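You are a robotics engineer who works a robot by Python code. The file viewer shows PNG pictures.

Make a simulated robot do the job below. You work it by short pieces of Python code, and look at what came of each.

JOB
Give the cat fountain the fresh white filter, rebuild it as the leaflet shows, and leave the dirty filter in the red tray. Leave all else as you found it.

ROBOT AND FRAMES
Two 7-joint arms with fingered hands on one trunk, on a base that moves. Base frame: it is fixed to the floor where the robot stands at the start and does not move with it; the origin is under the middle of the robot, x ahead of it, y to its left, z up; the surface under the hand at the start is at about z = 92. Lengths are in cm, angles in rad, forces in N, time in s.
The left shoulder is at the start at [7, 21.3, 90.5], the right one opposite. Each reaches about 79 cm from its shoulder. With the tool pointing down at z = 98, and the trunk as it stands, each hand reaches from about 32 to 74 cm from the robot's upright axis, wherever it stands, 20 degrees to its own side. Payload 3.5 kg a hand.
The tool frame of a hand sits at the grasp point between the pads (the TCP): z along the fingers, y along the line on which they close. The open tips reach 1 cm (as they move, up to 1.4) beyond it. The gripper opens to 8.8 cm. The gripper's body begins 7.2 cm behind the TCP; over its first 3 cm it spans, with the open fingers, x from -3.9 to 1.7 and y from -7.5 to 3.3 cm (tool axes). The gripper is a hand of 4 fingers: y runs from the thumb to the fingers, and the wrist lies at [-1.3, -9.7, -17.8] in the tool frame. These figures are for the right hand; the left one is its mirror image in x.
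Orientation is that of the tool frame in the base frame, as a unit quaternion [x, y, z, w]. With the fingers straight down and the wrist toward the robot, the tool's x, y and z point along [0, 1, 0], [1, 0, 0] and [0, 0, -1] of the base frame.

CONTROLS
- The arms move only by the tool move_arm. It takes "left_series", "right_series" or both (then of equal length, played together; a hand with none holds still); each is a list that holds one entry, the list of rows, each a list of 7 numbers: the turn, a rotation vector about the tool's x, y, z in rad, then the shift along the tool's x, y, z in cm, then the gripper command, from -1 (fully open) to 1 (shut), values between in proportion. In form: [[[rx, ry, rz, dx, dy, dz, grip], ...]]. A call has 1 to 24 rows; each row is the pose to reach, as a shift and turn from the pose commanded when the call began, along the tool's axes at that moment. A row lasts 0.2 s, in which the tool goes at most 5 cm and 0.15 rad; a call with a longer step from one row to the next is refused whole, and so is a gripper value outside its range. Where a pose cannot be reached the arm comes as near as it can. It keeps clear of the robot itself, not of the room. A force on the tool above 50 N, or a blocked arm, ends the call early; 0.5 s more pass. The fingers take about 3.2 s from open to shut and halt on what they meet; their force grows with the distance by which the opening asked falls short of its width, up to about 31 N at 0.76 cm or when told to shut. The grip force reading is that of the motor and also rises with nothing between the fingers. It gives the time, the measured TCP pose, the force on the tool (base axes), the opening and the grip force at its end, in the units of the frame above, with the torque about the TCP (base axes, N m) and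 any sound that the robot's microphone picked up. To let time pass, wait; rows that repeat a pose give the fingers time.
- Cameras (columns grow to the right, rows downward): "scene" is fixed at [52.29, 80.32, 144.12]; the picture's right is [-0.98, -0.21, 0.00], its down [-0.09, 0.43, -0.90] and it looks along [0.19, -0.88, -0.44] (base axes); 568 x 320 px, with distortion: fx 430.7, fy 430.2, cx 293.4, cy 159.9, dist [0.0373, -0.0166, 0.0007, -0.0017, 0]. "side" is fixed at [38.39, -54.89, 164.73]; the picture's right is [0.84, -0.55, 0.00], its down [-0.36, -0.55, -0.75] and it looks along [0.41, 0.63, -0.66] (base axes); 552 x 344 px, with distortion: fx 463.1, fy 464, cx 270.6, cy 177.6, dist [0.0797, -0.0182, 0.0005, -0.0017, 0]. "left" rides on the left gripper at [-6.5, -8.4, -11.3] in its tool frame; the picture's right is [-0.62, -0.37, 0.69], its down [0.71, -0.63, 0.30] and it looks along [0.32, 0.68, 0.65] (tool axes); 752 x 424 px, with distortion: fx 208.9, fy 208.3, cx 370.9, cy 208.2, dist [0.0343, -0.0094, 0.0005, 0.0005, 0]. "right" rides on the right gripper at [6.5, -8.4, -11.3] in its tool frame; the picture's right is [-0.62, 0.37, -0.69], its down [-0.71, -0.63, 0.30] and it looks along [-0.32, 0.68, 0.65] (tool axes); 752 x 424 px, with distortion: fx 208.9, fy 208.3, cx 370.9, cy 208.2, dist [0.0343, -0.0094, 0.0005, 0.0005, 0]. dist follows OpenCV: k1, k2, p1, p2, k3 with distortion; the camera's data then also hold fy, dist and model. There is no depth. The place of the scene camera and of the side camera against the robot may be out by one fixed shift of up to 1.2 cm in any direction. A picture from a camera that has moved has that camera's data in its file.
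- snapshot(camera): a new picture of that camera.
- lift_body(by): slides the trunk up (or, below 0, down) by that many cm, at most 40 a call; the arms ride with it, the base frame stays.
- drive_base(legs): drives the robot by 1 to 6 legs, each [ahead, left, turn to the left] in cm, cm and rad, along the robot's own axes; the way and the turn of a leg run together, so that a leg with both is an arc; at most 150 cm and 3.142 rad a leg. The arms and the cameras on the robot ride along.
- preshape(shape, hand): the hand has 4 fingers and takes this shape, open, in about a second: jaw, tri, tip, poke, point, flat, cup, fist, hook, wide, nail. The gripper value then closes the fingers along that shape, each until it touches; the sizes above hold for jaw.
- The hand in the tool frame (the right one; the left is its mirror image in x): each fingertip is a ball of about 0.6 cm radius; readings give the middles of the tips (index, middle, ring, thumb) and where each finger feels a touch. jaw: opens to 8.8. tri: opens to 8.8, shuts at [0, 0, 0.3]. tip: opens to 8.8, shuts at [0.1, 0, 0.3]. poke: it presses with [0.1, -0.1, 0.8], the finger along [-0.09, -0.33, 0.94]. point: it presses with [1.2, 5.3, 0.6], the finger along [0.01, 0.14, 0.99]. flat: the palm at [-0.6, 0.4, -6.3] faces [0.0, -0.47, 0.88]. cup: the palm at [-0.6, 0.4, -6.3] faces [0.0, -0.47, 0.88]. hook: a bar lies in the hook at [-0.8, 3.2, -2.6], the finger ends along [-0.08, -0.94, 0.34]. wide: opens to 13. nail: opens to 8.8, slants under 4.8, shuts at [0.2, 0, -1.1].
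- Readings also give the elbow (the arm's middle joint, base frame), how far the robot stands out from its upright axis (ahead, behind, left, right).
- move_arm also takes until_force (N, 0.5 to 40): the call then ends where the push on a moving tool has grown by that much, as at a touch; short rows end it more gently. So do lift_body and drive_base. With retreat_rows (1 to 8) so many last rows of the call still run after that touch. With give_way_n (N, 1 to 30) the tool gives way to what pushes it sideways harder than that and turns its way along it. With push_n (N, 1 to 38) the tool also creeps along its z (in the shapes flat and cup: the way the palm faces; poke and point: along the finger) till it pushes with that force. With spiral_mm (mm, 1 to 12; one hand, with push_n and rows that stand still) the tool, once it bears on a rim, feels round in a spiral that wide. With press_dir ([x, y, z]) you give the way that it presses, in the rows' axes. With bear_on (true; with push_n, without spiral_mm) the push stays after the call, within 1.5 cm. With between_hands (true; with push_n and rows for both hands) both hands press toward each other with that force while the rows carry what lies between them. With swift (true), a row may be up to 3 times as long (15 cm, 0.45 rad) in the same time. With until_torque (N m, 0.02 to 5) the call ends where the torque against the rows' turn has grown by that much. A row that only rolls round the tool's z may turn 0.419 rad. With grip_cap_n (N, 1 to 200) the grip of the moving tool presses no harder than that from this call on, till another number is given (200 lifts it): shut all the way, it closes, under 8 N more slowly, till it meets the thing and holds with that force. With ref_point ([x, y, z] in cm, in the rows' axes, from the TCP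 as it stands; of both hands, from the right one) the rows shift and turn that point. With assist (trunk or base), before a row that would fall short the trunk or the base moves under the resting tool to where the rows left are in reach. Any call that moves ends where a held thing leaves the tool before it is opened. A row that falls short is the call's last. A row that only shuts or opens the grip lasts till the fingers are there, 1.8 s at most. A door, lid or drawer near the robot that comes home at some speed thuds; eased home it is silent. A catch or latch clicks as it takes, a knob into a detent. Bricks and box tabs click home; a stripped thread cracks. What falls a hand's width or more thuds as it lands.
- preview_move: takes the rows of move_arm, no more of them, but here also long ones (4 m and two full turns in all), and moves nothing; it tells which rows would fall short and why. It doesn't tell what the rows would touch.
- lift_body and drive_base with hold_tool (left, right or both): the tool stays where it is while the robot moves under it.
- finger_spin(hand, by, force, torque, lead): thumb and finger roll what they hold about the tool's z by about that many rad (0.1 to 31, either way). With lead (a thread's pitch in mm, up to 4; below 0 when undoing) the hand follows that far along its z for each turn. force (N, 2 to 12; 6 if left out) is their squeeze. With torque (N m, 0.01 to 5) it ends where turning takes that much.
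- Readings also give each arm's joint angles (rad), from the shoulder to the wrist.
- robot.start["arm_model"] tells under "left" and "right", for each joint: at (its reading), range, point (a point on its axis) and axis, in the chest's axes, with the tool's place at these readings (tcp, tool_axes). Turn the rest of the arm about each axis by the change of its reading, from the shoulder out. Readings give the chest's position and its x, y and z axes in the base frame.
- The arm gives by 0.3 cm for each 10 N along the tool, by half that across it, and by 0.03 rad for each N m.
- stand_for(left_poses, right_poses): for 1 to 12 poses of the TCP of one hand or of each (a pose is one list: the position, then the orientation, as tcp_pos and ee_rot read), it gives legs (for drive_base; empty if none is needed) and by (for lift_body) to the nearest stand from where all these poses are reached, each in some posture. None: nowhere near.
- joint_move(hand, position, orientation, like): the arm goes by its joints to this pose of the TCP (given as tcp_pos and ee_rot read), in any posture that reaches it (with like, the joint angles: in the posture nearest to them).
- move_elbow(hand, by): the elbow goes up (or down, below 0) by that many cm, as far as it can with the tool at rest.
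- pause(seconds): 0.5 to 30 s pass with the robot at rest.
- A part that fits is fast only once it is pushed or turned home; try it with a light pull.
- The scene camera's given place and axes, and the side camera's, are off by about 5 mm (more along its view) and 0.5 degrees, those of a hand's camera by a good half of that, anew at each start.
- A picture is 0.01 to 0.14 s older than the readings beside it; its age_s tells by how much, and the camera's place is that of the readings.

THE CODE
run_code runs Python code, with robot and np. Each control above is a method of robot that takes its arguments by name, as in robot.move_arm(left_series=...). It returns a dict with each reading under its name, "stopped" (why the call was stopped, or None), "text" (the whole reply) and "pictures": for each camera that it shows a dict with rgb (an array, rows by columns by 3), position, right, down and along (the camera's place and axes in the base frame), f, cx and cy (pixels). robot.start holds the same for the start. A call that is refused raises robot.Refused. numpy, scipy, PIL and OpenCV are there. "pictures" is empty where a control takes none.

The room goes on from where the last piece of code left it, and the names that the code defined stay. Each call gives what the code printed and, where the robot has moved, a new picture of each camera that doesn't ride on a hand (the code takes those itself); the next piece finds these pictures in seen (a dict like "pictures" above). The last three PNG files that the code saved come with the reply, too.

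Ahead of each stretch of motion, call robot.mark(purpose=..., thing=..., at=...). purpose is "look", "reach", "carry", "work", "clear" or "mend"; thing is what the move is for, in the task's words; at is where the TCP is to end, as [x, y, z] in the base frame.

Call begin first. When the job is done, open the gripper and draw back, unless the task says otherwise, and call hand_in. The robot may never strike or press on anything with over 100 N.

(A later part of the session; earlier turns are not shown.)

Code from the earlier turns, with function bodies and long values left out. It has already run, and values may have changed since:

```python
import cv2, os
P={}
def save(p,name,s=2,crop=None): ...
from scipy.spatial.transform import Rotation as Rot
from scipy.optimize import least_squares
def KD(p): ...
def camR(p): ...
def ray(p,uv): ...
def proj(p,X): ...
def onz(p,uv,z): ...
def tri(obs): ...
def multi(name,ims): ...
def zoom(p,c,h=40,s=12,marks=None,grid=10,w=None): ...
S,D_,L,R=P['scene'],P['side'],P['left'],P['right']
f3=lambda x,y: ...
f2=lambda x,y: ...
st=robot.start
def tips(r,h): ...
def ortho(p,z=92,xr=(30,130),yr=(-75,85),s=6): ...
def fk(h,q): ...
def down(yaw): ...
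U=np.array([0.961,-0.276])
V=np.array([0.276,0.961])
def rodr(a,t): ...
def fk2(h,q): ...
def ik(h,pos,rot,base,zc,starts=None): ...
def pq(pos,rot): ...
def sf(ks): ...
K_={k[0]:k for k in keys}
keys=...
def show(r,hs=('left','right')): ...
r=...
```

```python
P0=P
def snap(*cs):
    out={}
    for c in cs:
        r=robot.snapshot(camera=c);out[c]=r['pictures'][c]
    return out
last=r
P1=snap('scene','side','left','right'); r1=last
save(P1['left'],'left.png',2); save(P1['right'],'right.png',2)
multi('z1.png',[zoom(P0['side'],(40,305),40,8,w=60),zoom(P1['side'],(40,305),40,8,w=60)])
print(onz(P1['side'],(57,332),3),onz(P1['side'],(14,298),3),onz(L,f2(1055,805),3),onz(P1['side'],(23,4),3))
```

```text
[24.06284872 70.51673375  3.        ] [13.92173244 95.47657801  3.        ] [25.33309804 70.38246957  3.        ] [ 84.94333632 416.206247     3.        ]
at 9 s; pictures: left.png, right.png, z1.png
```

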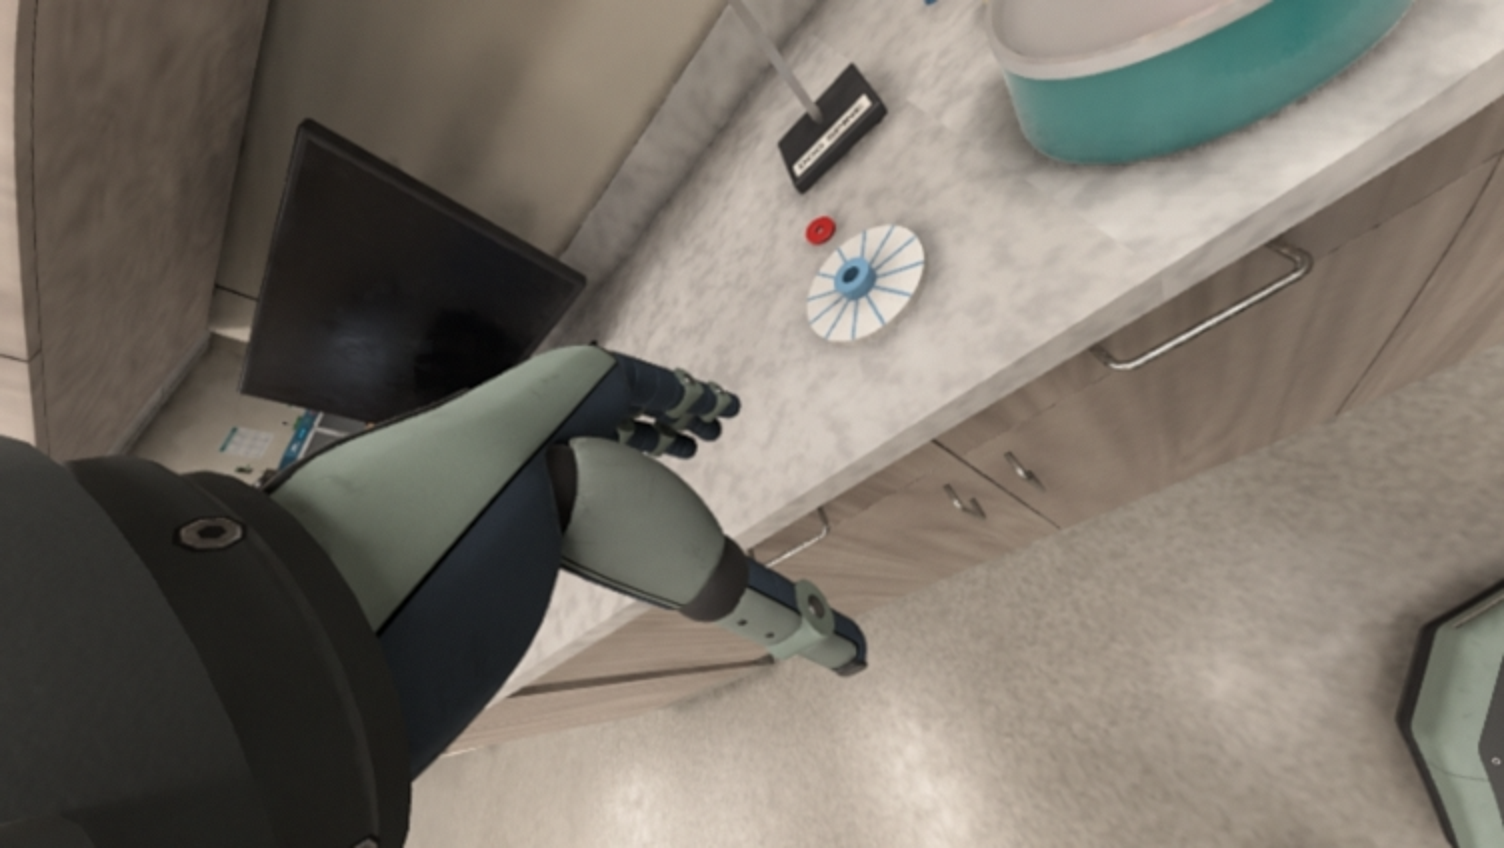

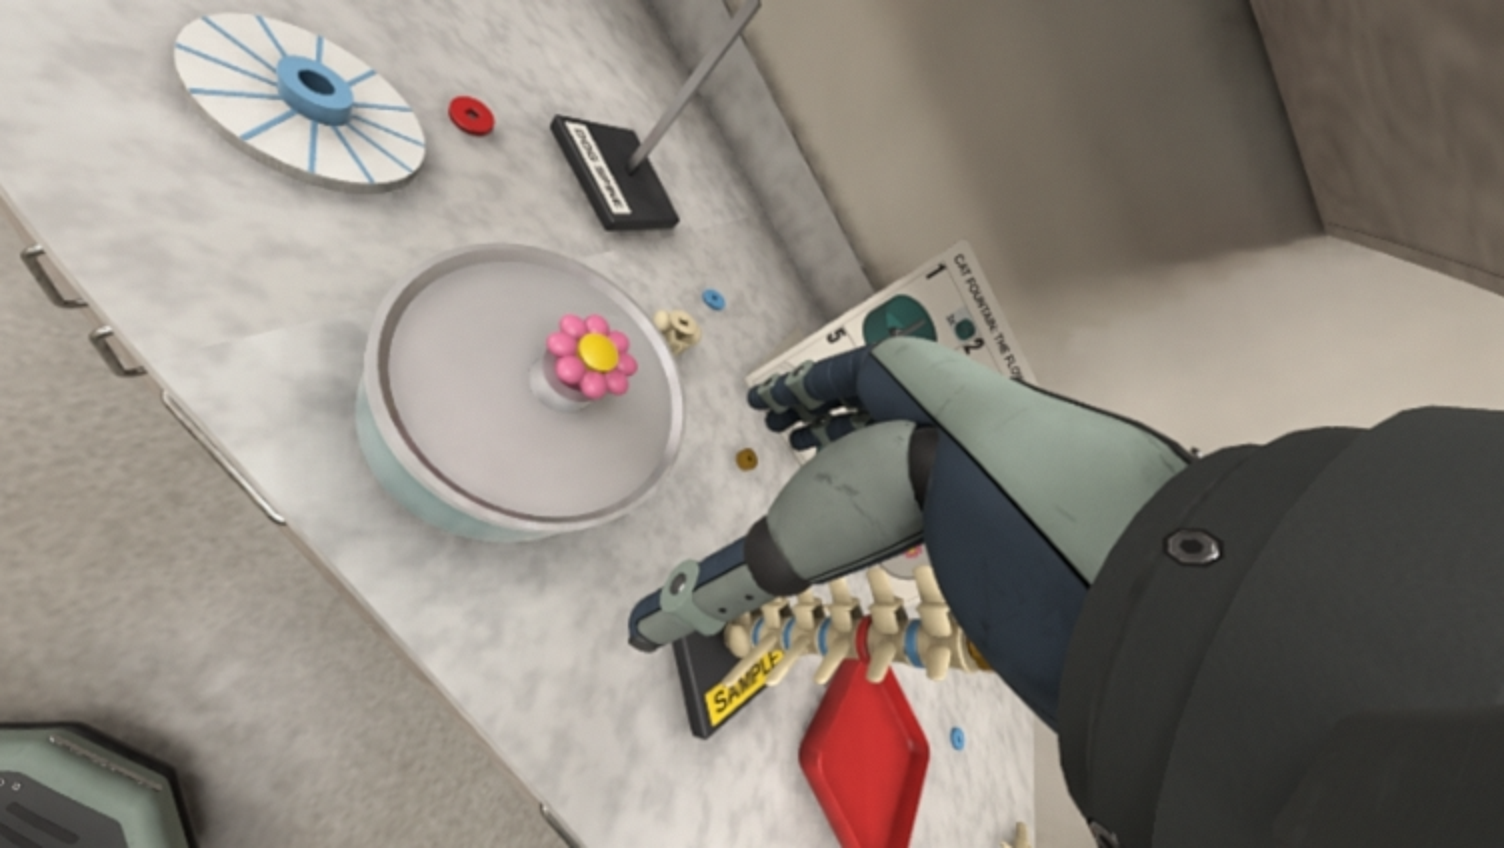

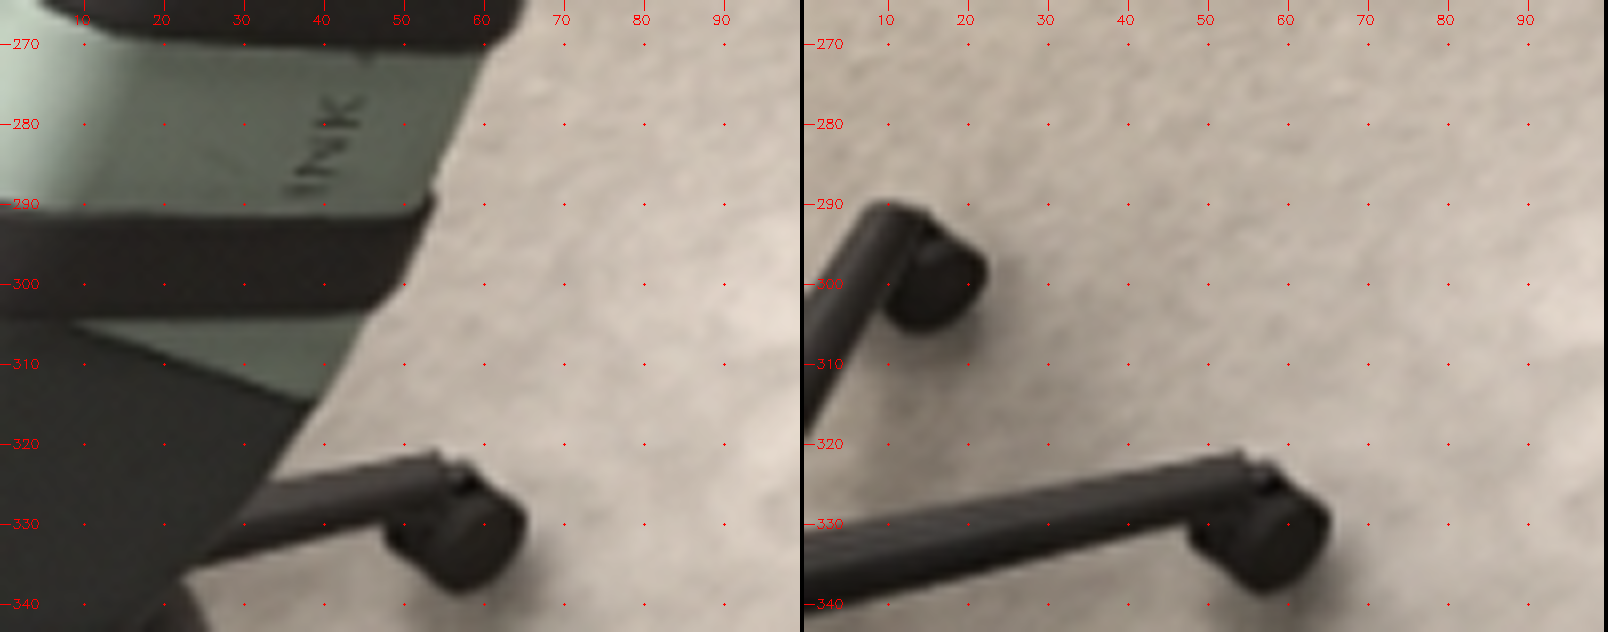

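```python
keys=(('flower','right',(77,19.5,112),0),('fresh','right',(85,42.7,95),0.3),('freshup','right',(83,38,112),0.3),('tray','right',(71,-32,96),-0.7),('over','right',(80,-7,122),-0.4),('over0','right',(80,6,121),-0.2),('over1','right',(77,-21,121),-0.5),('flset','right',(83,5,96),-0.1),('lid','left',(77,19.5,102),-0.6),('lidup','left',(77,19.5,112),-0.6),('wait','left',(80,66,108),0.2),('lfresh','left',(85,42.7,95),-0.1),('lset','left',(86,60,94),0.1))
print([k[0] for k in keys])
for b in ((27,23.5,-0.083),(27,24,0.05),(30,24,0.05),(30,24,0.15),(29,28,0),(29,28,0.08),(31,31,-0.08),(31,31,0)):
    m=[float(ik(h,pos,down(yaw),b,115.5)[0]) for nm,h,pos,yaw in keys]
    print(b,m,min(m))
K_={k[0]:k for k in keys}
sf(keys[:11]); sf([k for k in keys if k[0] not in ('fresh','freshup','wait')])
for uv in ((170,770),(80,722),(0,722),(195,848)): print([onz(R,f2(*uv),z).round(1) for z in (15,25)])
for uv in ((1420,628),(1400,720),(1504,578),(1450,848)): print([onz(L,f2(*uv),z).round(1) for z in (15,25)])
```

```text
['flower', 'fresh', 'freshup', 'tray', 'over', 'over0', 'over1', 'flset', 'lid', 'lidup', 'wait', 'lfresh', 'lset']
(27, 23.5, -0.083) [0.43, -1.52, -0.53, 0.6, 0.22, 0.28, 0.28, 0.7, 0.63, 0.53, 0.44, 0.68, 0.66] -1.52
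(27, 24, 0.05) [0.37, -0.08, 0.13, 0.65, 0.13, 0.19, 0.31, 0.62, 0.53, 0.54, 0.4, 0.8, 0.79] -0.08
(30, 24, 0.05) [0.33, 0.06, 0.18, 0.63, 0.06, 0.15, 0.26, 0.48, 0.55, 0.55, 0.36, 0.67, 0.72] 0.06
(30, 24, 0.15) [0.28, 0.19, 0.3, 0.61, 0.03, 0.07, 0.31, 0.39, 0.45, 0.46, 0.43, 0.78, 0.8] 0.03
(29, 28, 0) [0.35, 0.13, 0.25, 0.66, 0.14, 0.18, 0.35, 0.57, 0.48, 0.49, 0.32, 0.68, 0.71] 0.13
(29, 28, 0.08) [0.31, 0.23, 0.34, 0.66, 0.12, 0.12, 0.35, 0.5, 0.4, 0.4, 0.39, 0.76, 0.77] 0.12
(31, 31, -0.08) [0.36, 0.15, 0.28, 0.67, 0.16, 0.2, 0.35, 0.57, 0.47, 0.5, 0.25, 0.53, 0.59] 0.15
(31, 31, 0) [0.32, 0.24, 0.37, 0.66, 0.15, 0.14, 0.34, 0.5, 0.4, 0.41, 0.27, 0.61, 0.66] 0.14
['flower', 'fresh', 'freshup', 'tray', 'over', 'over0', 'over1', 'flset', 'lid', 'lidup', 'wait'] [[22.5, 7.5, 0.0]] 0.0
['flower', 'tray', 'over', 'over0', 'over1', 'flset', 'lid', 'lidup', 'lfresh', 'lset'] [[15.0, 0.0, 0.0]] 0.0
[array([27.4, -5.7, 15. ]), array([29.2, -5.3, 25. ])]
[array([27.8,  6.8, 15. ]), array([29.6,  6.2, 25. ])]
[array([24.4, 13.1, 15. ]), array([26.4, 11.9, 25. ])]
[array([ 21.8, -15.7,  15. ]), array([ 24.1, -14.4,  25. ])]
[array([26.2,  9.2, 15. ]), array([27.3, 10.8, 25. ])]
[array([19.7, 19.8, 15. ]), array([21.4, 20.4, 25. ])]
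[array([26.3, -1.5, 15. ]), array([27.4,  1.1, 25. ])]
[array([ 7.7, 27.1, 15. ]), array([10.5, 27.1, 25. ])]
at 9 s; pictures: scene, side
```

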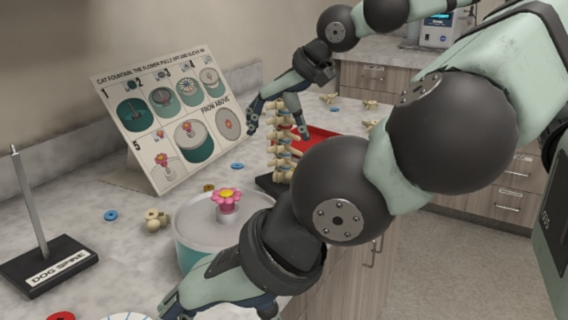

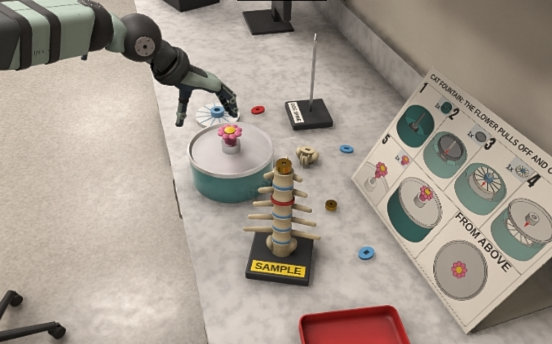

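```python
from scipy.interpolate import CubicSpline, PchipInterpolator
from scipy.spatial.transform import Slerp
G={'left':-1.0,'right':-1.0}
def pose(h,r=None):
    r=r or last; return np.array(r[h+'_tcp_pos'],float),Rot.from_quat(r[h+'_ee_rot'])
def g_of(w): return float(np.clip(1-2*w/8.8,-1,1))
def dense(h,wps,rad=4):
    p0,R0_=pose(h)
    ps=[p0]+[np.array(w[0],float) for w in wps]
    rv=[np.zeros(3)]+[(R0_.inv()*(w[1] if isinstance(w[1],Rot) else down(w[1]))).as_rotvec() for w in wps]
    X=np.c_[np.array(ps),np.array(rv)*28]
    pts=[X[0]]
    for i in range(1,len(X)-1):
        a=X[i-1]-X[i];b=X[i+1]-X[i];la=np.linalg.norm(a);lb=np.linalg.norm(b)
        rr=wps[i-1][2] if len(wps[i-1])>2 else rad
        A=X[i]+a/la*min(rr,la*(.5 if i>1 else .9));B=X[i]+b/lb*min(rr,lb*(.5 if i<len(X)-2 else .9))
        for t in np.linspace(0,1,12): pts.append((1-t)**2*A+2*t*(1-t)*X[i]+t*t*B)
    pts.append(X[-1]);pts=np.array(pts)
    s=np.r_[0,np.cumsum(np.linalg.norm(np.diff(pts,axis=0),axis=1)+1e-9)]
    return s,pts,p0,R0_
def ease(n):
    v=np.minimum(1,np.minimum(np.arange(1,n+1),np.arange(n,0,-1))/min(3,max(1,n/3)));return np.cumsum(v)/v.sum()
def nrows(h,wps,step):
    return int(np.clip(np.ceil(dense(h,wps)[0][-1]/step)+2,3,24))
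def rows_for(h,wps,grip=None,step=3,n=None,gspan=(0,.7)):
    s,pts,p0,R0_=dense(h,wps); n=n or nrows(h,wps,step)
    g1=G[h] if grip is None else grip; rows=[]
    for i,t in enumerate(ease(n)):
        x=np.array([np.interp(t*s[-1],s,pts[:,k]) for k in range(6)])
        g=G[h]+(g1-G[h])*np.clip(((i+1)/n-gspan[0])/(gspan[1]-gspan[0]),0,1)
        rows.append([float(v) for v in np.r_[x[3:]/28,R0_.inv().apply(x[:3]-p0),np.clip(g,-1,1)]])
    return rows
def run(quiet=False,**kw):
    global last
    a={}
    for h in ('left','right'):
        if h in kw:
            rows=kw.pop(h);a[h+'_series']=[rows]
    r=robot.move_arm(**a,**kw);last=r
    for k,v in a.items(): G[k[:-7]]=v[0][-1][6]
    if not quiet: show(r,[k[:-7] for k in a])
    return r
def prev(**kw):
    r=robot.preview_move(**{h+'_series':[v] for h,v in kw.items()});print('preview:',r['text']);return r
robot.mark(purpose='reach',thing='flower of the cat fountain',at=[77,19.5,105.5])
last=robot.preshape(shape='tri',hand='right');show(last,['right'])
rows=rows_for('right',[((77,19.5,111.5),-0.083)],grip=g_of(7.2),step=2.5)
pv=prev(right=rows);print({k:v for k,v in pv.items() if k!='pictures'})
```

```text
t 10.1 stopped None base [13.82, 25.14, -0.083] chest [14.05, 25.11, 115.5]
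  right {'tcp_pos': [68.67, 13.47, 115.19], 'ee_rot': [0.736, 0.677, -0.001, 0.0], 'force': [-0.8, 0.8, 0.8], 'ft_torque': [0.02, 0.0, -0.03], 'gripper_width': 8.64, 'grasp_force': 0.1, 'shape': 'tri', 'fingertips': [[0.72, 4.86, 0.25], [-0.73, 5.03, 0.3], [-2.11, -0.56, -4.09], [0.03, -5.05, 0.15]], 'joint angles': [2.735, 0.017, 0.562, 1.606, 0.562, -0.487, 0.002], 'elbow': [33.0, 2.97, 141.68]}
  extra {'stops so far': 1}
preview: every row is in reach
right fingertips at the last pose, as now bent (base frame): [[81.9, 19.6, 111.4], [81.9, 18.2, 111.3], [76.2, 17.3, 115.8], [72.0, 19.8, 111.5]]
{'stopped': None, 'text': 'every row is in reach\nright fingertips at the last pose, as now bent (base frame): [[81.9, 19.6, 111.4], [81.9, 18.2, 111.3], [76.2, 17.3, 115.8], [72.0, 19.8, 111.5]]', 'every row is in reach': '', 'right fingertips at the last pose, as now bent (base frame)': [[81.9, 19.6, 111.4], [81.9, 18.2, 111.3], [76.2, 17.3, 115.8], [72.0, 19.8, 111.5]]}
at 10 s; pictures: scene, side
```

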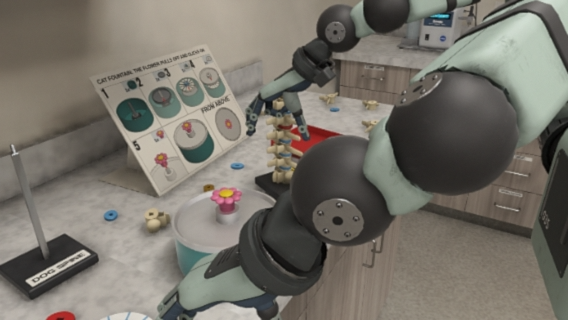

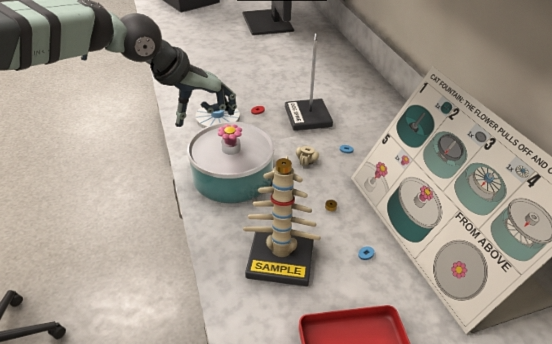

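```python
r=run(right=rows)
P2=snap('scene','side','left','right'); r2=last
last=robot.drive_base(legs=[[17.1,4.4,0.10]],hold_tool='right');show(last)
P3=snap('scene','side','left','right'); r3=last
save(P3['left'],'left.png',2); save(P3['right'],'right.png',2)
```

```text
t 12.5 stopped None base [13.82, 25.14, -0.083] chest [14.21, 25.09, 115.41]
  right {'tcp_pos': [77.19, 19.43, 111.54], 'ee_rot': [0.736, 0.677, -0.001, 0.0], 'force': [-0.7, 0.1, 0.3], 'ft_torque': [-0.04, 0.01, 0.01], 'gripper_width': 7.1, 'grasp_force': 0.0, 'shape': 'tri', 'fingertips': [[0.74, 4.19, 0.43], [-0.82, 4.16, 0.35], [-2.08, -0.56, -4.65], [0.01, -4.37, 0.2]], 'joint angles': [2.417, -0.232, 0.496, 1.105, 0.546, -0.604, -0.003], 'elbow': [40.09, 9.65, 134.81]}
  extra {"right joints allow a turn about the tool's z of": [0.0, -1.396], 'stops so far': 1}
t 16.8 stopped None base [30.75, 28.46, 0.015] chest [31.19, 28.8, 115.49]
  left {'tcp_pos': [77.14, 62.61, 112.18], 'ee_rot': [0.7, 0.714, -0.001, -0.001], 'force': [0.3, -0.1, 0.3], 'ft_torque': [-0.02, 0.0, 0.01], 'gripper_width': 8.76, 'grasp_force': 0.1, 'shape': 'jaw', 'fingertips': [[-0.52, 4.87, 0.15], [0.92, 4.97, 0.28], [2.27, 5.1, 0.02], [0.0, -5.04, 0.03]], 'joint angles': [2.698, -0.284, -0.977, 1.995, -0.984, -0.248, -0.073], 'elbow': [51.38, 44.68, 140.99]}
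  right {'tcp_pos': [76.98, 19.27, 111.61], 'ee_rot': [0.733, 0.68, -0.001, 0.002], 'force': [0.0, 0.3, -0.2], 'ft_torque': [0.0, -0.03, 0.02], 'gripper_width': 7.1, 'grasp_force': 0.0, 'shape': 'tri', 'fingertips': [[0.74, 4.19, 0.43], [-0.82, 4.16, 0.35], [-2.08, -0.56, -4.65], [0.01, -4.37, 0.2]], 'joint angles': [2.946, 0.141, 0.625, 2.107, 0.627, -0.3, 0.239], 'elbow': [46.44, 5.17, 143.84]}
  extra {'stops so far': 1}
at 17 s; pictures: scene, side, left.png, right.png
```

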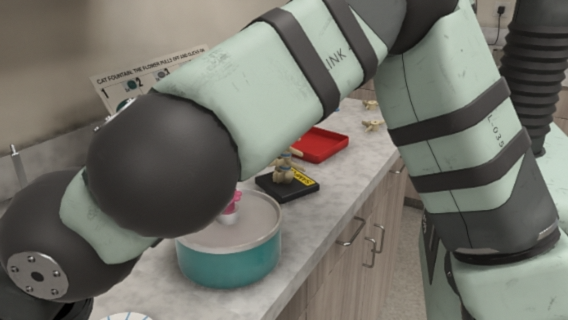

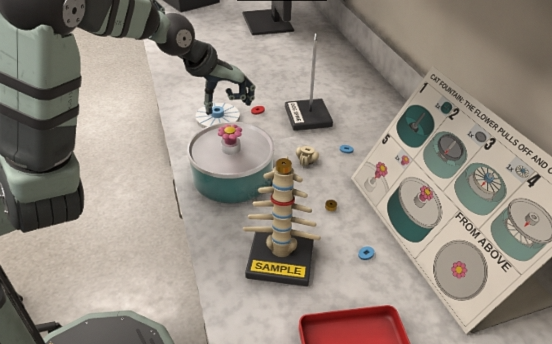

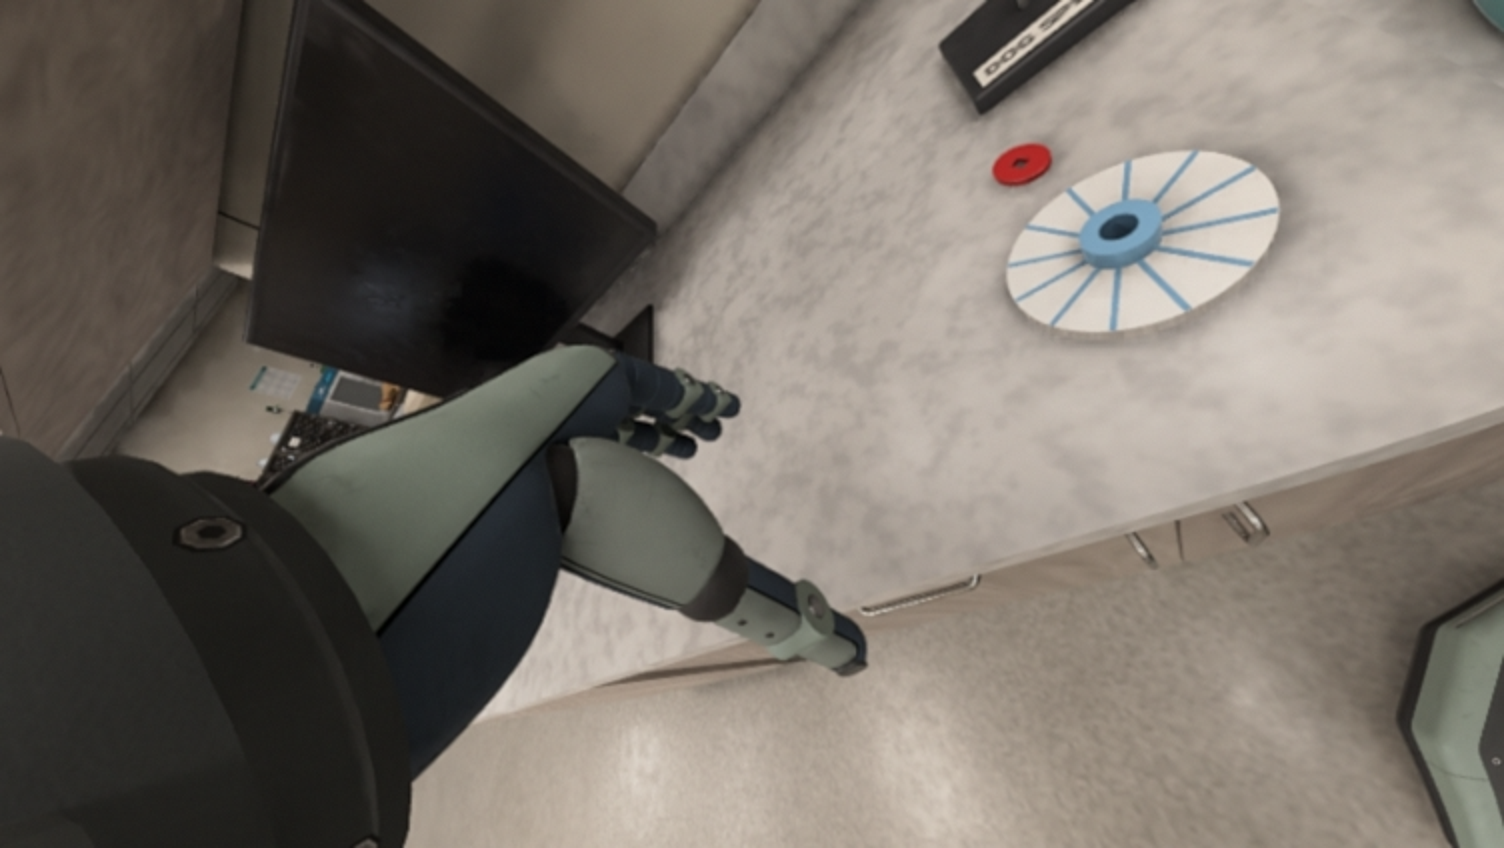

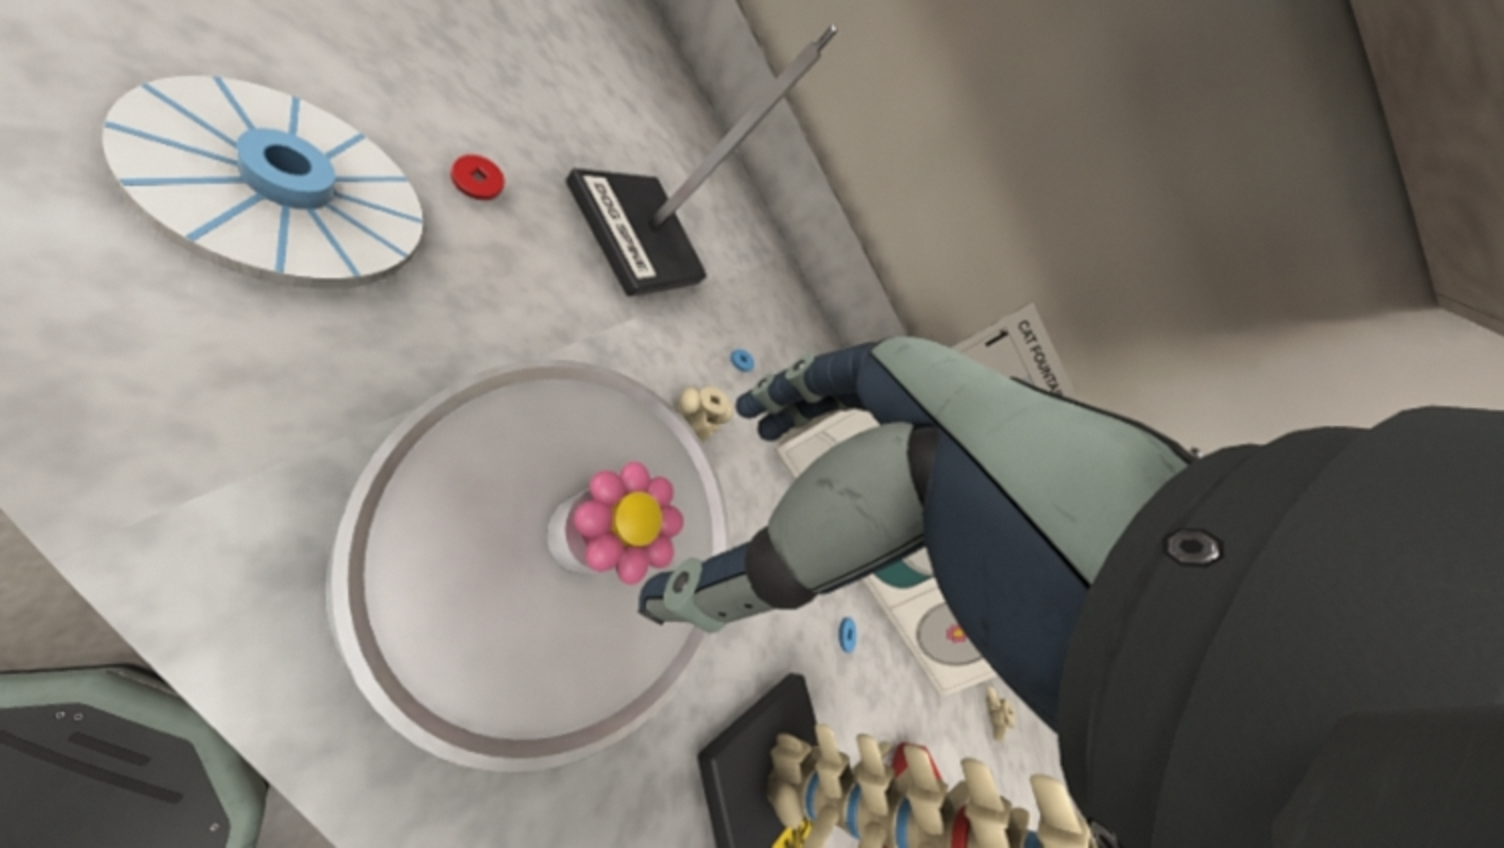

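```python
def blob(p,uv,kind,rad=18):
    a=np.asarray(p['rgb'],float);s=6
    x0=max(0,int(uv[0]-rad));y0=max(0,int(uv[1]-rad))
    c=cv2.resize(a[y0:int(uv[1]+rad),x0:int(uv[0]+rad)],None,fx=s,fy=s,interpolation=cv2.INTER_CUBIC)
    r_,g_,b_=c[...,0],c[...,1],c[...,2]
    if kind=='yellow': m=(g_-b_)/(g_+b_+1)>0.25
    elif kind=='dark': m=(b_<125)&(b_>r_+5)
    elif kind=='red': m=(r_-g_)/(r_+g_+1)>0.27
    elif kind=='blue': m=(b_-r_)/(b_+r_+1)>0.15
    from scipy import ndimage as ni
    m=ni.binary_fill_holes(m);lab,n=ni.label(m)
    k=lab[int((uv[1]-y0+.5)*s),int((uv[0]-x0+.5)*s)]
    if k==0: return tuple(uv)
    yy,xx=np.nonzero(lab==k);o=((xx.mean()+.5)/s-.5+x0,(yy.mean()+.5)/s-.5+y0)
    return o if np.hypot(o[0]-uv[0],o[1]-uv[1])<2 else tuple(uv)
views={'S':(P0['scene'],'scene',None,None),'D':(P0['side'],'side',None,None),
 'L0':(P0['left'],'left',st,0),'R0':(P0['right'],'right',st,0),'L1':(P1['left'],'left',r1,1),'R1':(P1['right'],'right',r1,1),
 'L3':(P3['left'],'left',r3,2),'R3':(P3['right'],'right',r3,2)}
OB={
'flower':{'S':(225.8,193),'D':(229.2,129.4),'L0':(389,64.6),'R1':f2(598,353),'R3':f2(638,518)},
'hole':{'D':(216.5,109.1),'L0':(341.9,172.7),'L1':f2(850,274),'R1':f2(316,83),'L3':f2(1118,226),'R3':f2(287,159)},
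'red':{'D':f3(773,329),'L0':f2(688,299),'L1':f2(820,230),'R1':f2(471,115),'L3':f2(1021,164),'R3':f2(477,176)},
'brass':{'D':f3(993,610),'L0':f2(929,10),'S':f3(626,561),'R0':f2(690,287),'R1':f2(749,458)},
'spine':{'D':f3(851,488),'S':f3(853,272),'R0':f2(851,287)},
'blue1':{'D':f3(1039,446),'S':f3(332,645),'R0':f2(672,155),'R1':f2(713,299),'R3':f2(741,359)},
'blue2':{'D':f3(1099,759),'S':f3(712,497),'R3':f2(848,634)},
'blue3':{'S':f3(890,348),'R0':f2(896,617),'R1':f2(957,738)},
'blue4':{'S':f3(1003,328),'R0':f2(922,743)},
'rodtop':{'D':f3(947,102),'S':f3(37,435),'L0':f2(563,97),'R3':f2(833,29)},
'bone':{'D':f3(923,448),'S':f3(454,641),'R0':f2(630,141),'R1':f2(684,323),'R3':f2(715,400)},
'lBL':{'D':f3(1054,535),'S':f3(478,588),'R0':f2(697,231),'L0':f2(849,57),'R1':f2(747,378),'R3':f2(778,448)},
'lTL':{'D':f3(1299,198),'S':f3(270,230),'R0':f2(903,87),'R1':f2(964,239),'R3':f2(1033,303)},
'lBR':{'D':f3(1400,1000),'S':f3(760,400),'R3':f2(944,695)},
}
kinds={'flower':'yellow','hole':'dark','red':'red','blue1':'blue','blue2':'blue','blue3':'blue','blue4':'blue'}
for k,kind in kinds.items():
    for v in OB[k]: OB[k][v]=blob(views[v][0],OB[k][v],kind)
# fingertip middles: (view, 3D point, pixel, sigma)
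KN=[('S',tips(st,'left')[3],(451.3,234),1.2,0),('S',tips(st,'left')[2],(368.5,233.5),1.2,0),('S',tips(st,'right')[3],(385.5,103.2),1,0),('S',tips(st,'right')[0],(337.3,101.3),1,0),
('D',tips(st,'left')[3],(31.7,122.3),1,0),('D',tips(st,'right')[3],(158.3,220.2),1.2,0),('D',tips(st,'right')[2],(227.3,201.5),1.2,0),('D',tips(st,'right')[0],(217.3,192.5),1.2,0),
('L0',tips(st,'left')[0],(364.3,202.6),1,0),('L0',tips(st,'left')[1],(354.6,214.2),1,0),('L0',tips(st,'left')[2],(342.3,223),1,0),
('R0',tips(st,'right')[0],(378.8,198.8),1,0),('R0',tips(st,'right')[1],(388.2,209.8),1,0),('R0',tips(st,'right')[2],(400,219),1,0)]
def corr(p,dt,dr):
    q=dict(p);Rm=Rot.from_rotvec(dr).as_matrix();M=camR(p)@Rm.T
    q['position']=np.array(p['position'])+dt;q['right'],q['down'],q['along']=M;return q
def fixcam(p,cam,r=None,C=None):
    c=(C or CAL)[cam]
    if cam in('scene','side'): return corr(p,c[:3],c[3:])
    Rt=pose(cam,r)[1];return corr(p,Rt.apply(c[:3]),Rt.apply(c[3:]))
def BA(verbose=True):
    global CAL,LM,VC
    names=list(OB);hv=[v for v in views if views[v][2] is not None]
    X0=np.array([tri([(views[v][0],uv) for v,uv in OB[k].items()])[0] for k in names])
    def unpack(x):
        C={c:x[6*i:6*i+6].copy() for i,c in enumerate(('scene','side','left','right'))}
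        sh=x[24:27];od=np.r_[x[27:33].reshape(2,3),[[0,0,0]]];pv=x[33:33+6*len(hv)].reshape(-1,6);X=x[33+6*len(hv):].reshape(-1,3)
        pri=[C[c][:3]/(.4 if c[0]=='s' else .25) for c in C]+[C[c][3:]/(.008 if c[0]=='s' else .005) for c in C]+[sh/.6,(od[:2]/[.3,.3,.004]).ravel(),(pv/[.08,.08,.08,.002,.002,.002]).ravel()]
        for c in('scene','side'): C[c][:3]+=sh
        W=lambda p,i:Rot.from_euler('z',od[i,2]).apply(p-np.array([15,15,0]))+[15+od[i,0],15+od[i,1],0]
        vc={}
        for v,(p,cam,r,bi) in views.items():
            q=fixcam(p,cam,r,C)
            if r is not None:
                e=pv[hv.index(v)];q=corr(q,W(q['position'],bi)-q['position']+e[:3],e[3:]+[0,0,od[bi,2]])
            vc[v]=q
        return C,vc,X,pri,W,od,pv
    def f(x):
        C,vc,X,pri,W,od,pv=unpack(x);res=[]
        for v in views:
            idx=[i for i,k in enumerate(names) if v in OB[k]]
            if idx: res.append(((proj(vc[v],X[idx])-np.array([OB[names[i]][v] for i in idx]))/0.4).ravel())
        for v,Xk,uv,sg,bi in KN:
            if v in('S','D'): res.append((proj(vc[v],W(Xk,bi))[0]-uv)/sg)
            else: res.append((proj(fixcam(*views[v][:3],C),Xk)[0]-uv)/sg)
        return np.concatenate(res+pri)
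    s=least_squares(f,np.r_[np.zeros(33+6*len(hv)),X0.ravel()],loss='soft_l1',f_scale=2,x_scale='jac',max_nfev=30)
    CAL,VC,X,pri,W,od,pv=unpack(s.x);LM=dict(zip(names,X))
    sd=np.sqrt(np.diag(np.linalg.inv(s.jac.T@s.jac)))[33+6*len(hv):].reshape(-1,3)
    if verbose:
        print('cost',s.cost,len(s.fun)-len(s.x));[print(c,CAL[c].round(3)) for c in CAL];print('odo',od.round(3));print(dict(zip(hv,pv[:,:3].round(2).tolist())))
        for i,k in enumerate(names): print(k,X[i].round(2),sd[i].round(2),{v:round(float(np.linalg.norm(proj(VC[v],X[i])[0]-uv)),1) for v,uv in OB[k].items()})
BA()
```

```text
cost 29.25031249934112 108
scene [-0.377  0.038 -0.278 -0.001  0.005 -0.004]
side [ 0.061  0.188 -0.48  -0.005 -0.001 -0.003]
left [-0.054  0.424  0.421  0.001 -0.007 -0.   ]
right [-0.073 -0.278  0.247  0.002 -0.001 -0.001]
odo [[-0.031  0.125 -0.   ]
 [ 0.031  0.019 -0.   ]
 [ 0.     0.     0.   ]]
{'L0': [0.02, 0.03, -0.01], 'R0': [-0.04, 0.0, -0.03], 'L1': [0.01, 0.03, 0.01], 'R1': [-0.01, -0.03, -0.04], 'L3': [-0.01, -0.0, -0.0], 'R3': [0.02, -0.01, 0.05]}
flower [ 76.68  19.17 105.35] [0.12 0.11 0.11] {'S': 0.2, 'D': 0.2, 'L0': 0.4, 'R1': 0.1, 'R3': 0.4}
hole [85.42 42.61 94.9 ] [0.15 0.11 0.16] {'D': 0.3, 'L0': 0.1, 'L1': 0.1, 'R1': 0.1, 'L3': 0.1, 'R3': 0.1}
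red [96.42 39.58 92.56] [0.19 0.12 0.19] {'D': 0.3, 'L0': 0.3, 'L1': 0.1, 'R1': 0.2, 'L3': 0.1, 'R3': 0.1}
brass [89.4  -1.69 93.45] [0.16 0.15 0.16] {'D': 0.2, 'L0': 0.4, 'S': 0.2, 'R0': 0.2, 'R1': 0.1}
spine [ 72.41  -7.29 116.45] [0.15 0.15 0.1 ] {'D': 0.2, 'S': 0.4, 'R0': 0.3}
blue1 [105.78  12.35  92.43] [0.2  0.15 0.19] {'D': 0.2, 'S': 0.1, 'R0': 0.5, 'R1': 0.0, 'R3': 0.2}
blue2 [ 87.14 -15.59  92.36] [0.17 0.18 0.17] {'D': 0.1, 'S': 0.1, 'R3': 0.3}
blue3 [ 79.37 -55.96  92.38] [0.3  0.65 0.36] {'S': 0.1, 'R0': 0.0, 'R1': 0.1}
blue4 [ 67.62 -65.85  92.18] [0.34 1.14 0.56] {'S': 0.2, 'R0': 0.2}
rodtop [106.9   29.1  116.05] [0.2  0.13 0.15] {'D': 0.2, 'S': 0.1, 'L0': 0.8, 'R3': 0.2}
bone [94.91 14.28 95.6 ] [0.16 0.14 0.16] {'D': 0.2, 'S': 0.2, 'R0': 0.0, 'R1': 0.5, 'R3': 0.2}
lBL [99.55  2.97 92.55] [0.18 0.16 0.18] {'D': 0.7, 'S': 0.2, 'R0': 0.2, 'L0': 0.1, 'R1': 1.0, 'R3': 0.4}
lTL [113.81  -0.62 118.44] [0.21 0.17 0.17] {'D': 0.7, 'S': 0.4, 'R0': 0.7, 'R1': 0.6, 'R3': 0.3}
lBR [ 89.43 -37.57  92.65] [0.21 0.24 0.22] {'D': 0.1, 'S': 0.4, 'R3': 0.6}
at 17 s; pictures: none, as the robot has not moved
```

```python
def circ(c,r,z,n=60):
    t=np.linspace(0,2*np.pi,n,endpoint=False);return np.c_[c[0]+r*np.cos(t),c[1]+r*np.sin(t),np.full(n,z)]
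AX=LM['flower'][:2].copy()
def fitcirc(obs,c=None,x0=None):
    def f(x):
        cc=c if c is not None else x[2:4];res=[]
        for p,pts in obs:
            uv=proj(p,circ(cc,x[0],x[1],720))
            for q in pts:
                i=np.argmin(((uv-q)**2).sum(1));t=uv[(i+1)%720]-uv[i-1];t/=np.linalg.norm(t);d=np.array(q)-uv[i];res.append(d[0]*t[1]-d[1]*t[0])
        return np.array(res)
    s=least_squares(f,x0,diff_step=1e-4);return s.x.round(2),round(float(np.sqrt((s.fun**2).mean())),2)
print('hub top',fitcirc([(VC['R0'],[(223.3,12),(228,7.8),(240,33),(252,38.8),(258,34),(229,23.5)]),(VC['L0'],[(407,66.8),(409.7,70),(393,88.5),(390.6,85),(403,83)]),(VC['S'],[(215,209),(226,214.5),(238.4,207)]),(VC['D'],[(220.8,141),(231,146.3)])],AX,[1.8,103]))
print('hub bottom',fitcirc([(VC['R0'],[(247,50.3),(232,44),(224,35.5)]),(VC['L0'],[(402,96.5),(412,88)]),(VC['S'],[(226,224.5),(218,222.3)]),(VC['D'],[(230,154.4),(224,152.8),(237,152.6)])],AX,[1.8,101]))
print('stem bottom',fitcirc([(VC['R0'],[(230.8,17),(238,28),(249,33)]),(VC['L0'],[(406.2,74),(397,85.5),(403,81)]),(VC['S'],[(226,212),(220,210),(234,208)]),(VC['D'],[(230,144.5),(224.5,142),(236,141.5)])],AX,[1.2,103]))
pet=[f2(635,462),f2(671,481),f2(684,521),f2(671,565),f2(631,584),f2(590,567),f2(573,519),f2(594,476)]
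print('petal',fitcirc([(VC['R3'],pet),(VC['S'],[(210,197.5),(241.5,193)]),(VC['R0'],[(269.5,24)]),(VC['L0'],[(379,80.5),(403,51.5)])],AX,[2.4,105]))
print([np.degrees(np.arctan2(*(onz(VC['R3'],q,104.9)[:2]-AX)[::-1])).round() for q in pet])
print('lid rim',fitcirc([(VC['R3'],[f2(560,359),f2(333,580),f2(500,768),f2(725,540),f2(400,424),f2(380,700)]),(VC['S'],[f3(515,672),f3(845,645),f3(700,745)]),(VC['D'],[f3(562,450),f3(821,440),f3(700,365)]),(VC['L0'],[f2(880,61),f2(736,230)])],None,[9,101.5,*AX]))
FH=LM['hole'][:2].copy()
print('filter top',fitcirc([(VC['R3'],[f2(143,86),f2(215,76),f2(297,97),f2(363,135),f2(408,179),f2(421,220),f2(406,255),f2(357,275),f2(280,272),f2(188,238),f2(121,183),f2(104,124)]),(VC['L3'],[f2(1197,151),f2(1255,168),f2(1279,211),f2(1253,264),f2(1188,308),f2(1113,331),f2(1052,326),f2(1016,300),f2(1008,265),f2(1027,226),f2(1067,189),f2(1128,160)])],None,[5.5,93,*FH]))
multi('z1.png',[zoom(VC['R3'],(143,84),30,13),zoom(VC['L3'],(560,116),30,13)])
mk=lambda p,L_:[proj(p,circ(*c)) for c in L_]
Lc=[(AX,1.8,102.8),(AX,1.8,100.7),(AX,1.2,102.9),(AX,2.4,104.9)]
multi('z2.png',[zoom(VC['R3'],(308,260),40,10,marks=mk(VC['R3'],Lc)),zoom(VC['S'],(227,207),25,16,marks=mk(VC['S'],Lc))])
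```

```text
hub top (array([  2.07, 102.49]), 0.36)
hub bottom (array([  2.08, 100.37]), 0.39)
stem bottom (array([  1.28, 102.38]), 0.38)
petal (array([  2.78, 105.13]), 0.53)
[np.float64(31.0), np.float64(-15.0), np.float64(-57.0), np.float64(-101.0), np.float64(-147.0), np.float64(168.0), np.float64(123.0), np.float64(78.0)]
lid rim (array([  9.61, 100.85,  76.8 ,  19.19]), 0.95)
filter top (array([ 5.93, 93.32, 85.48, 42.6 ]), 0.37)
at 17 s; pictures: z1.png, z2.png
```

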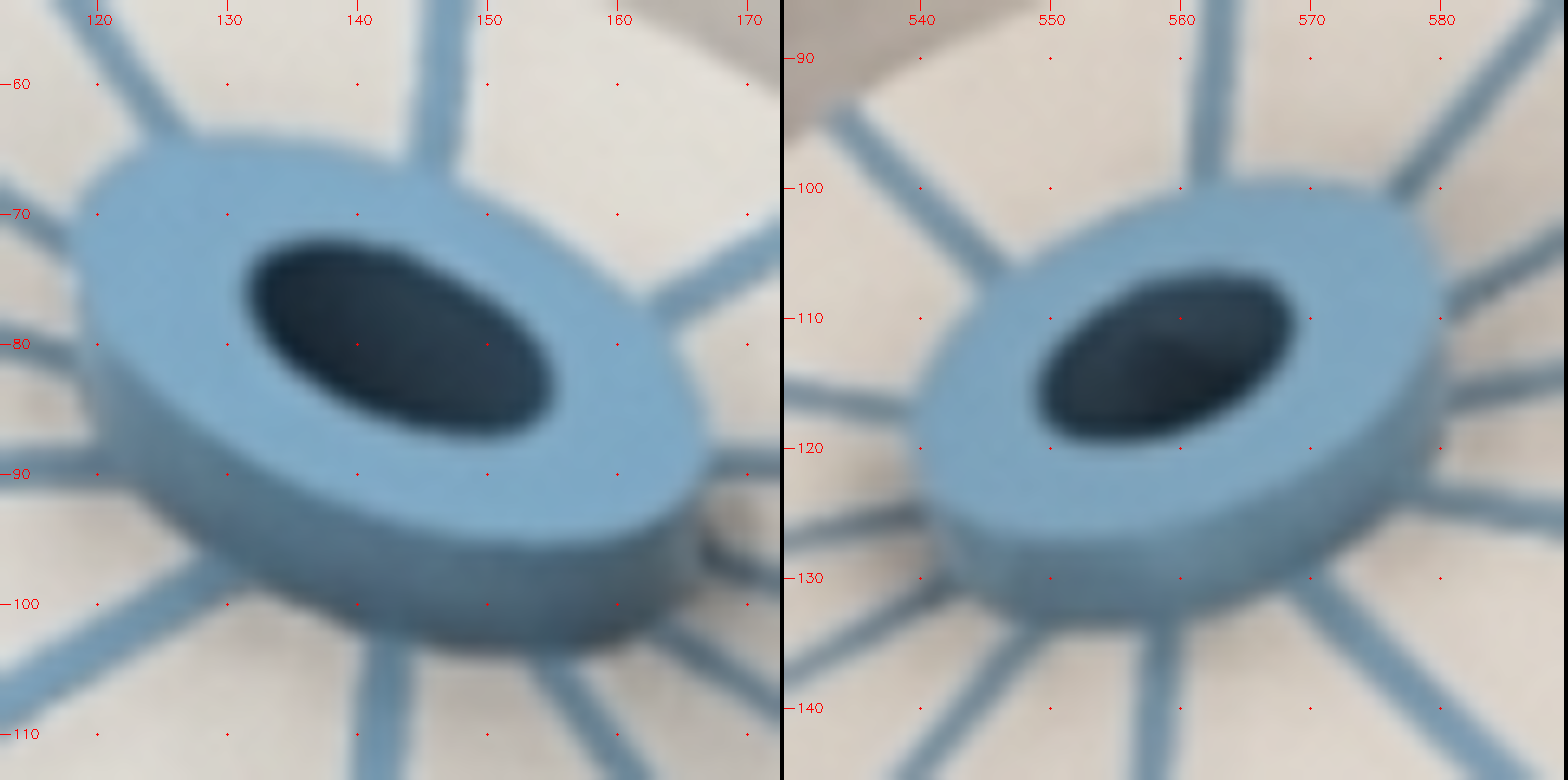

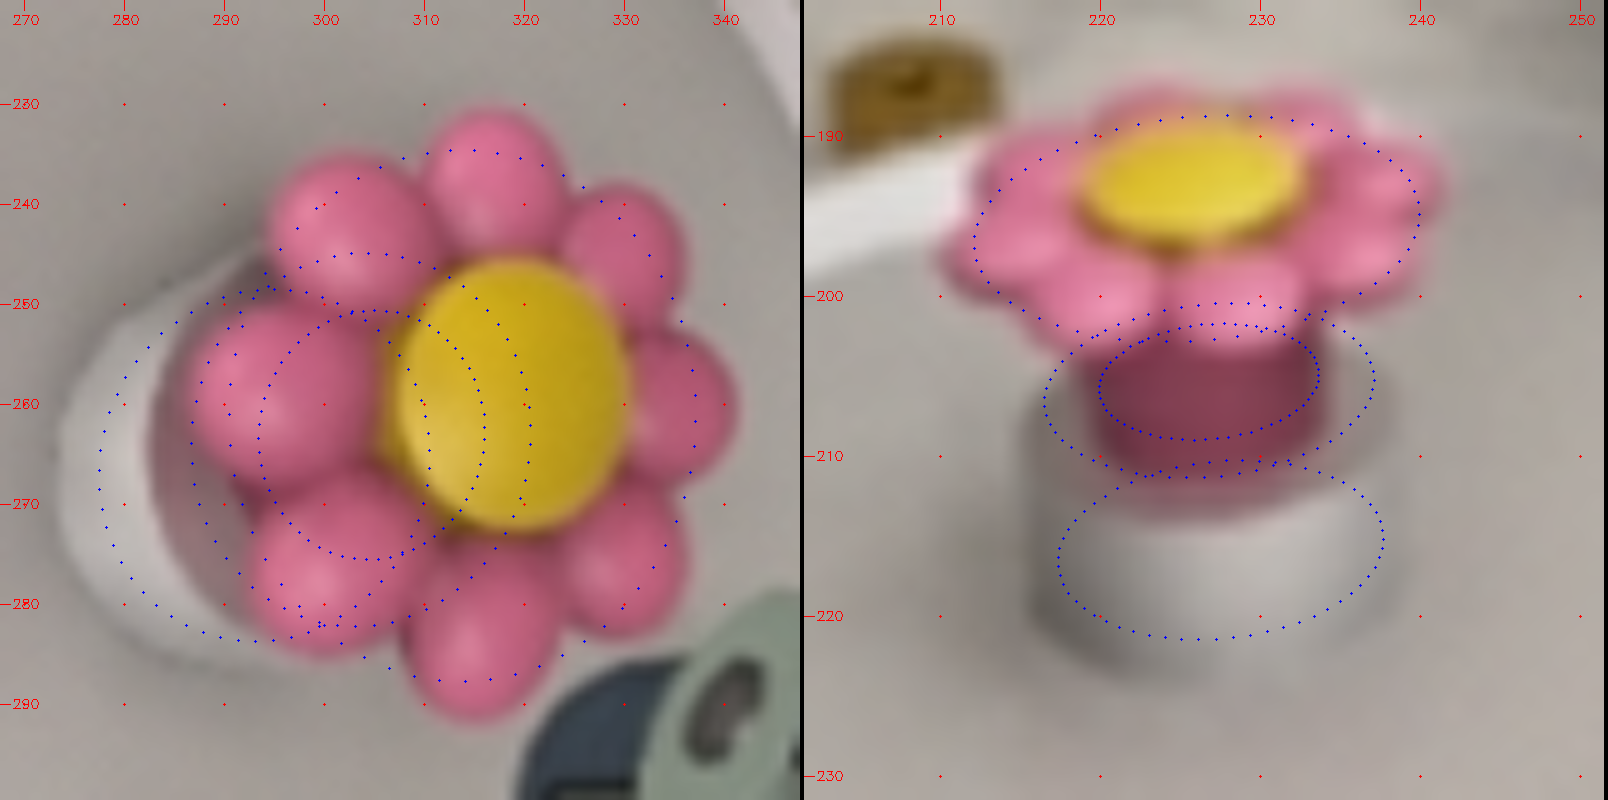

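```python
print('fhub top',fitcirc([(VC['R3'],[(118,72),(131,64),(150,68.5),(162,77),(167,88),(153,95.3),(135,90.5)]),(VC['L3'],[(539.3,118),(547,106.5),(568,99),(580.5,109),(570,121.5),(552,127)])],FH,[1.8,94.9]))
print('fhole',fitcirc([(VC['R3'],[(131.3,76),(138,71.7),(150,75.7),(155.2,83),(149,87.2),(138,84)]),(VC['L3'],[(549,115.5),(555,108.5),(563,106.3),(569,110),(563,117.5),(554,119.7)])],FH,[.8,94.9]))
YF=0.166
r=run(right=rows_for('right',[((*AX,108),YF,2),((*AX,104.9),YF)],step=1.4))
def hs(h): 
    p=snap(h)[h];return fixcam(p,h,last)
def fs(c): return fixcam(snap(c)[c],c)
P4=snap('scene','side','right');r4=last
q=fixcam(P4['right'],'right',last);d=fixcam(P4['side'],'side')
Lc=[(AX,2.07,102.5),(AX,2.75,105.05)]
multi('z1.png',[zoom(q,(350,245),60,7,marks=mk(q,Lc)+list(proj(q,tips(last,'right')))),zoom(d,(230,130),30,14,marks=list(proj(d,tips(last,'right'))))])
```

```text
fhub top (array([ 1.77, 94.92]), 0.4)
fhole (array([ 0.86, 94.94]), 0.29)
t 19.8 stopped None base [30.75, 28.46, 0.015] chest [31.19, 28.79, 115.48]
  right {'tcp_pos': [76.62, 19.23, 104.83], 'ee_rot': [0.647, 0.763, -0.001, -0.001], 'force': [0.0, -0.2, 0.2], 'ft_torque': [0.01, 0.02, -0.05], 'gripper_width': 7.1, 'grasp_force': 0.1, 'shape': 'tri', 'fingertips': [[0.74, 4.19, 0.43], [-0.82, 4.16, 0.35], [-2.08, -0.56, -4.65], [0.01, -4.37, 0.2]], 'joint angles': [2.709, 0.34, 0.71, 2.222, 0.681, -0.009, -0.007], 'elbow': [52.39, -0.21, 140.24]}
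  extra {"right joints allow a turn about the tool's z of": [1.396, -3.491], 'stops so far': 1}
at 20 s; pictures: scene, side, z1.png
```

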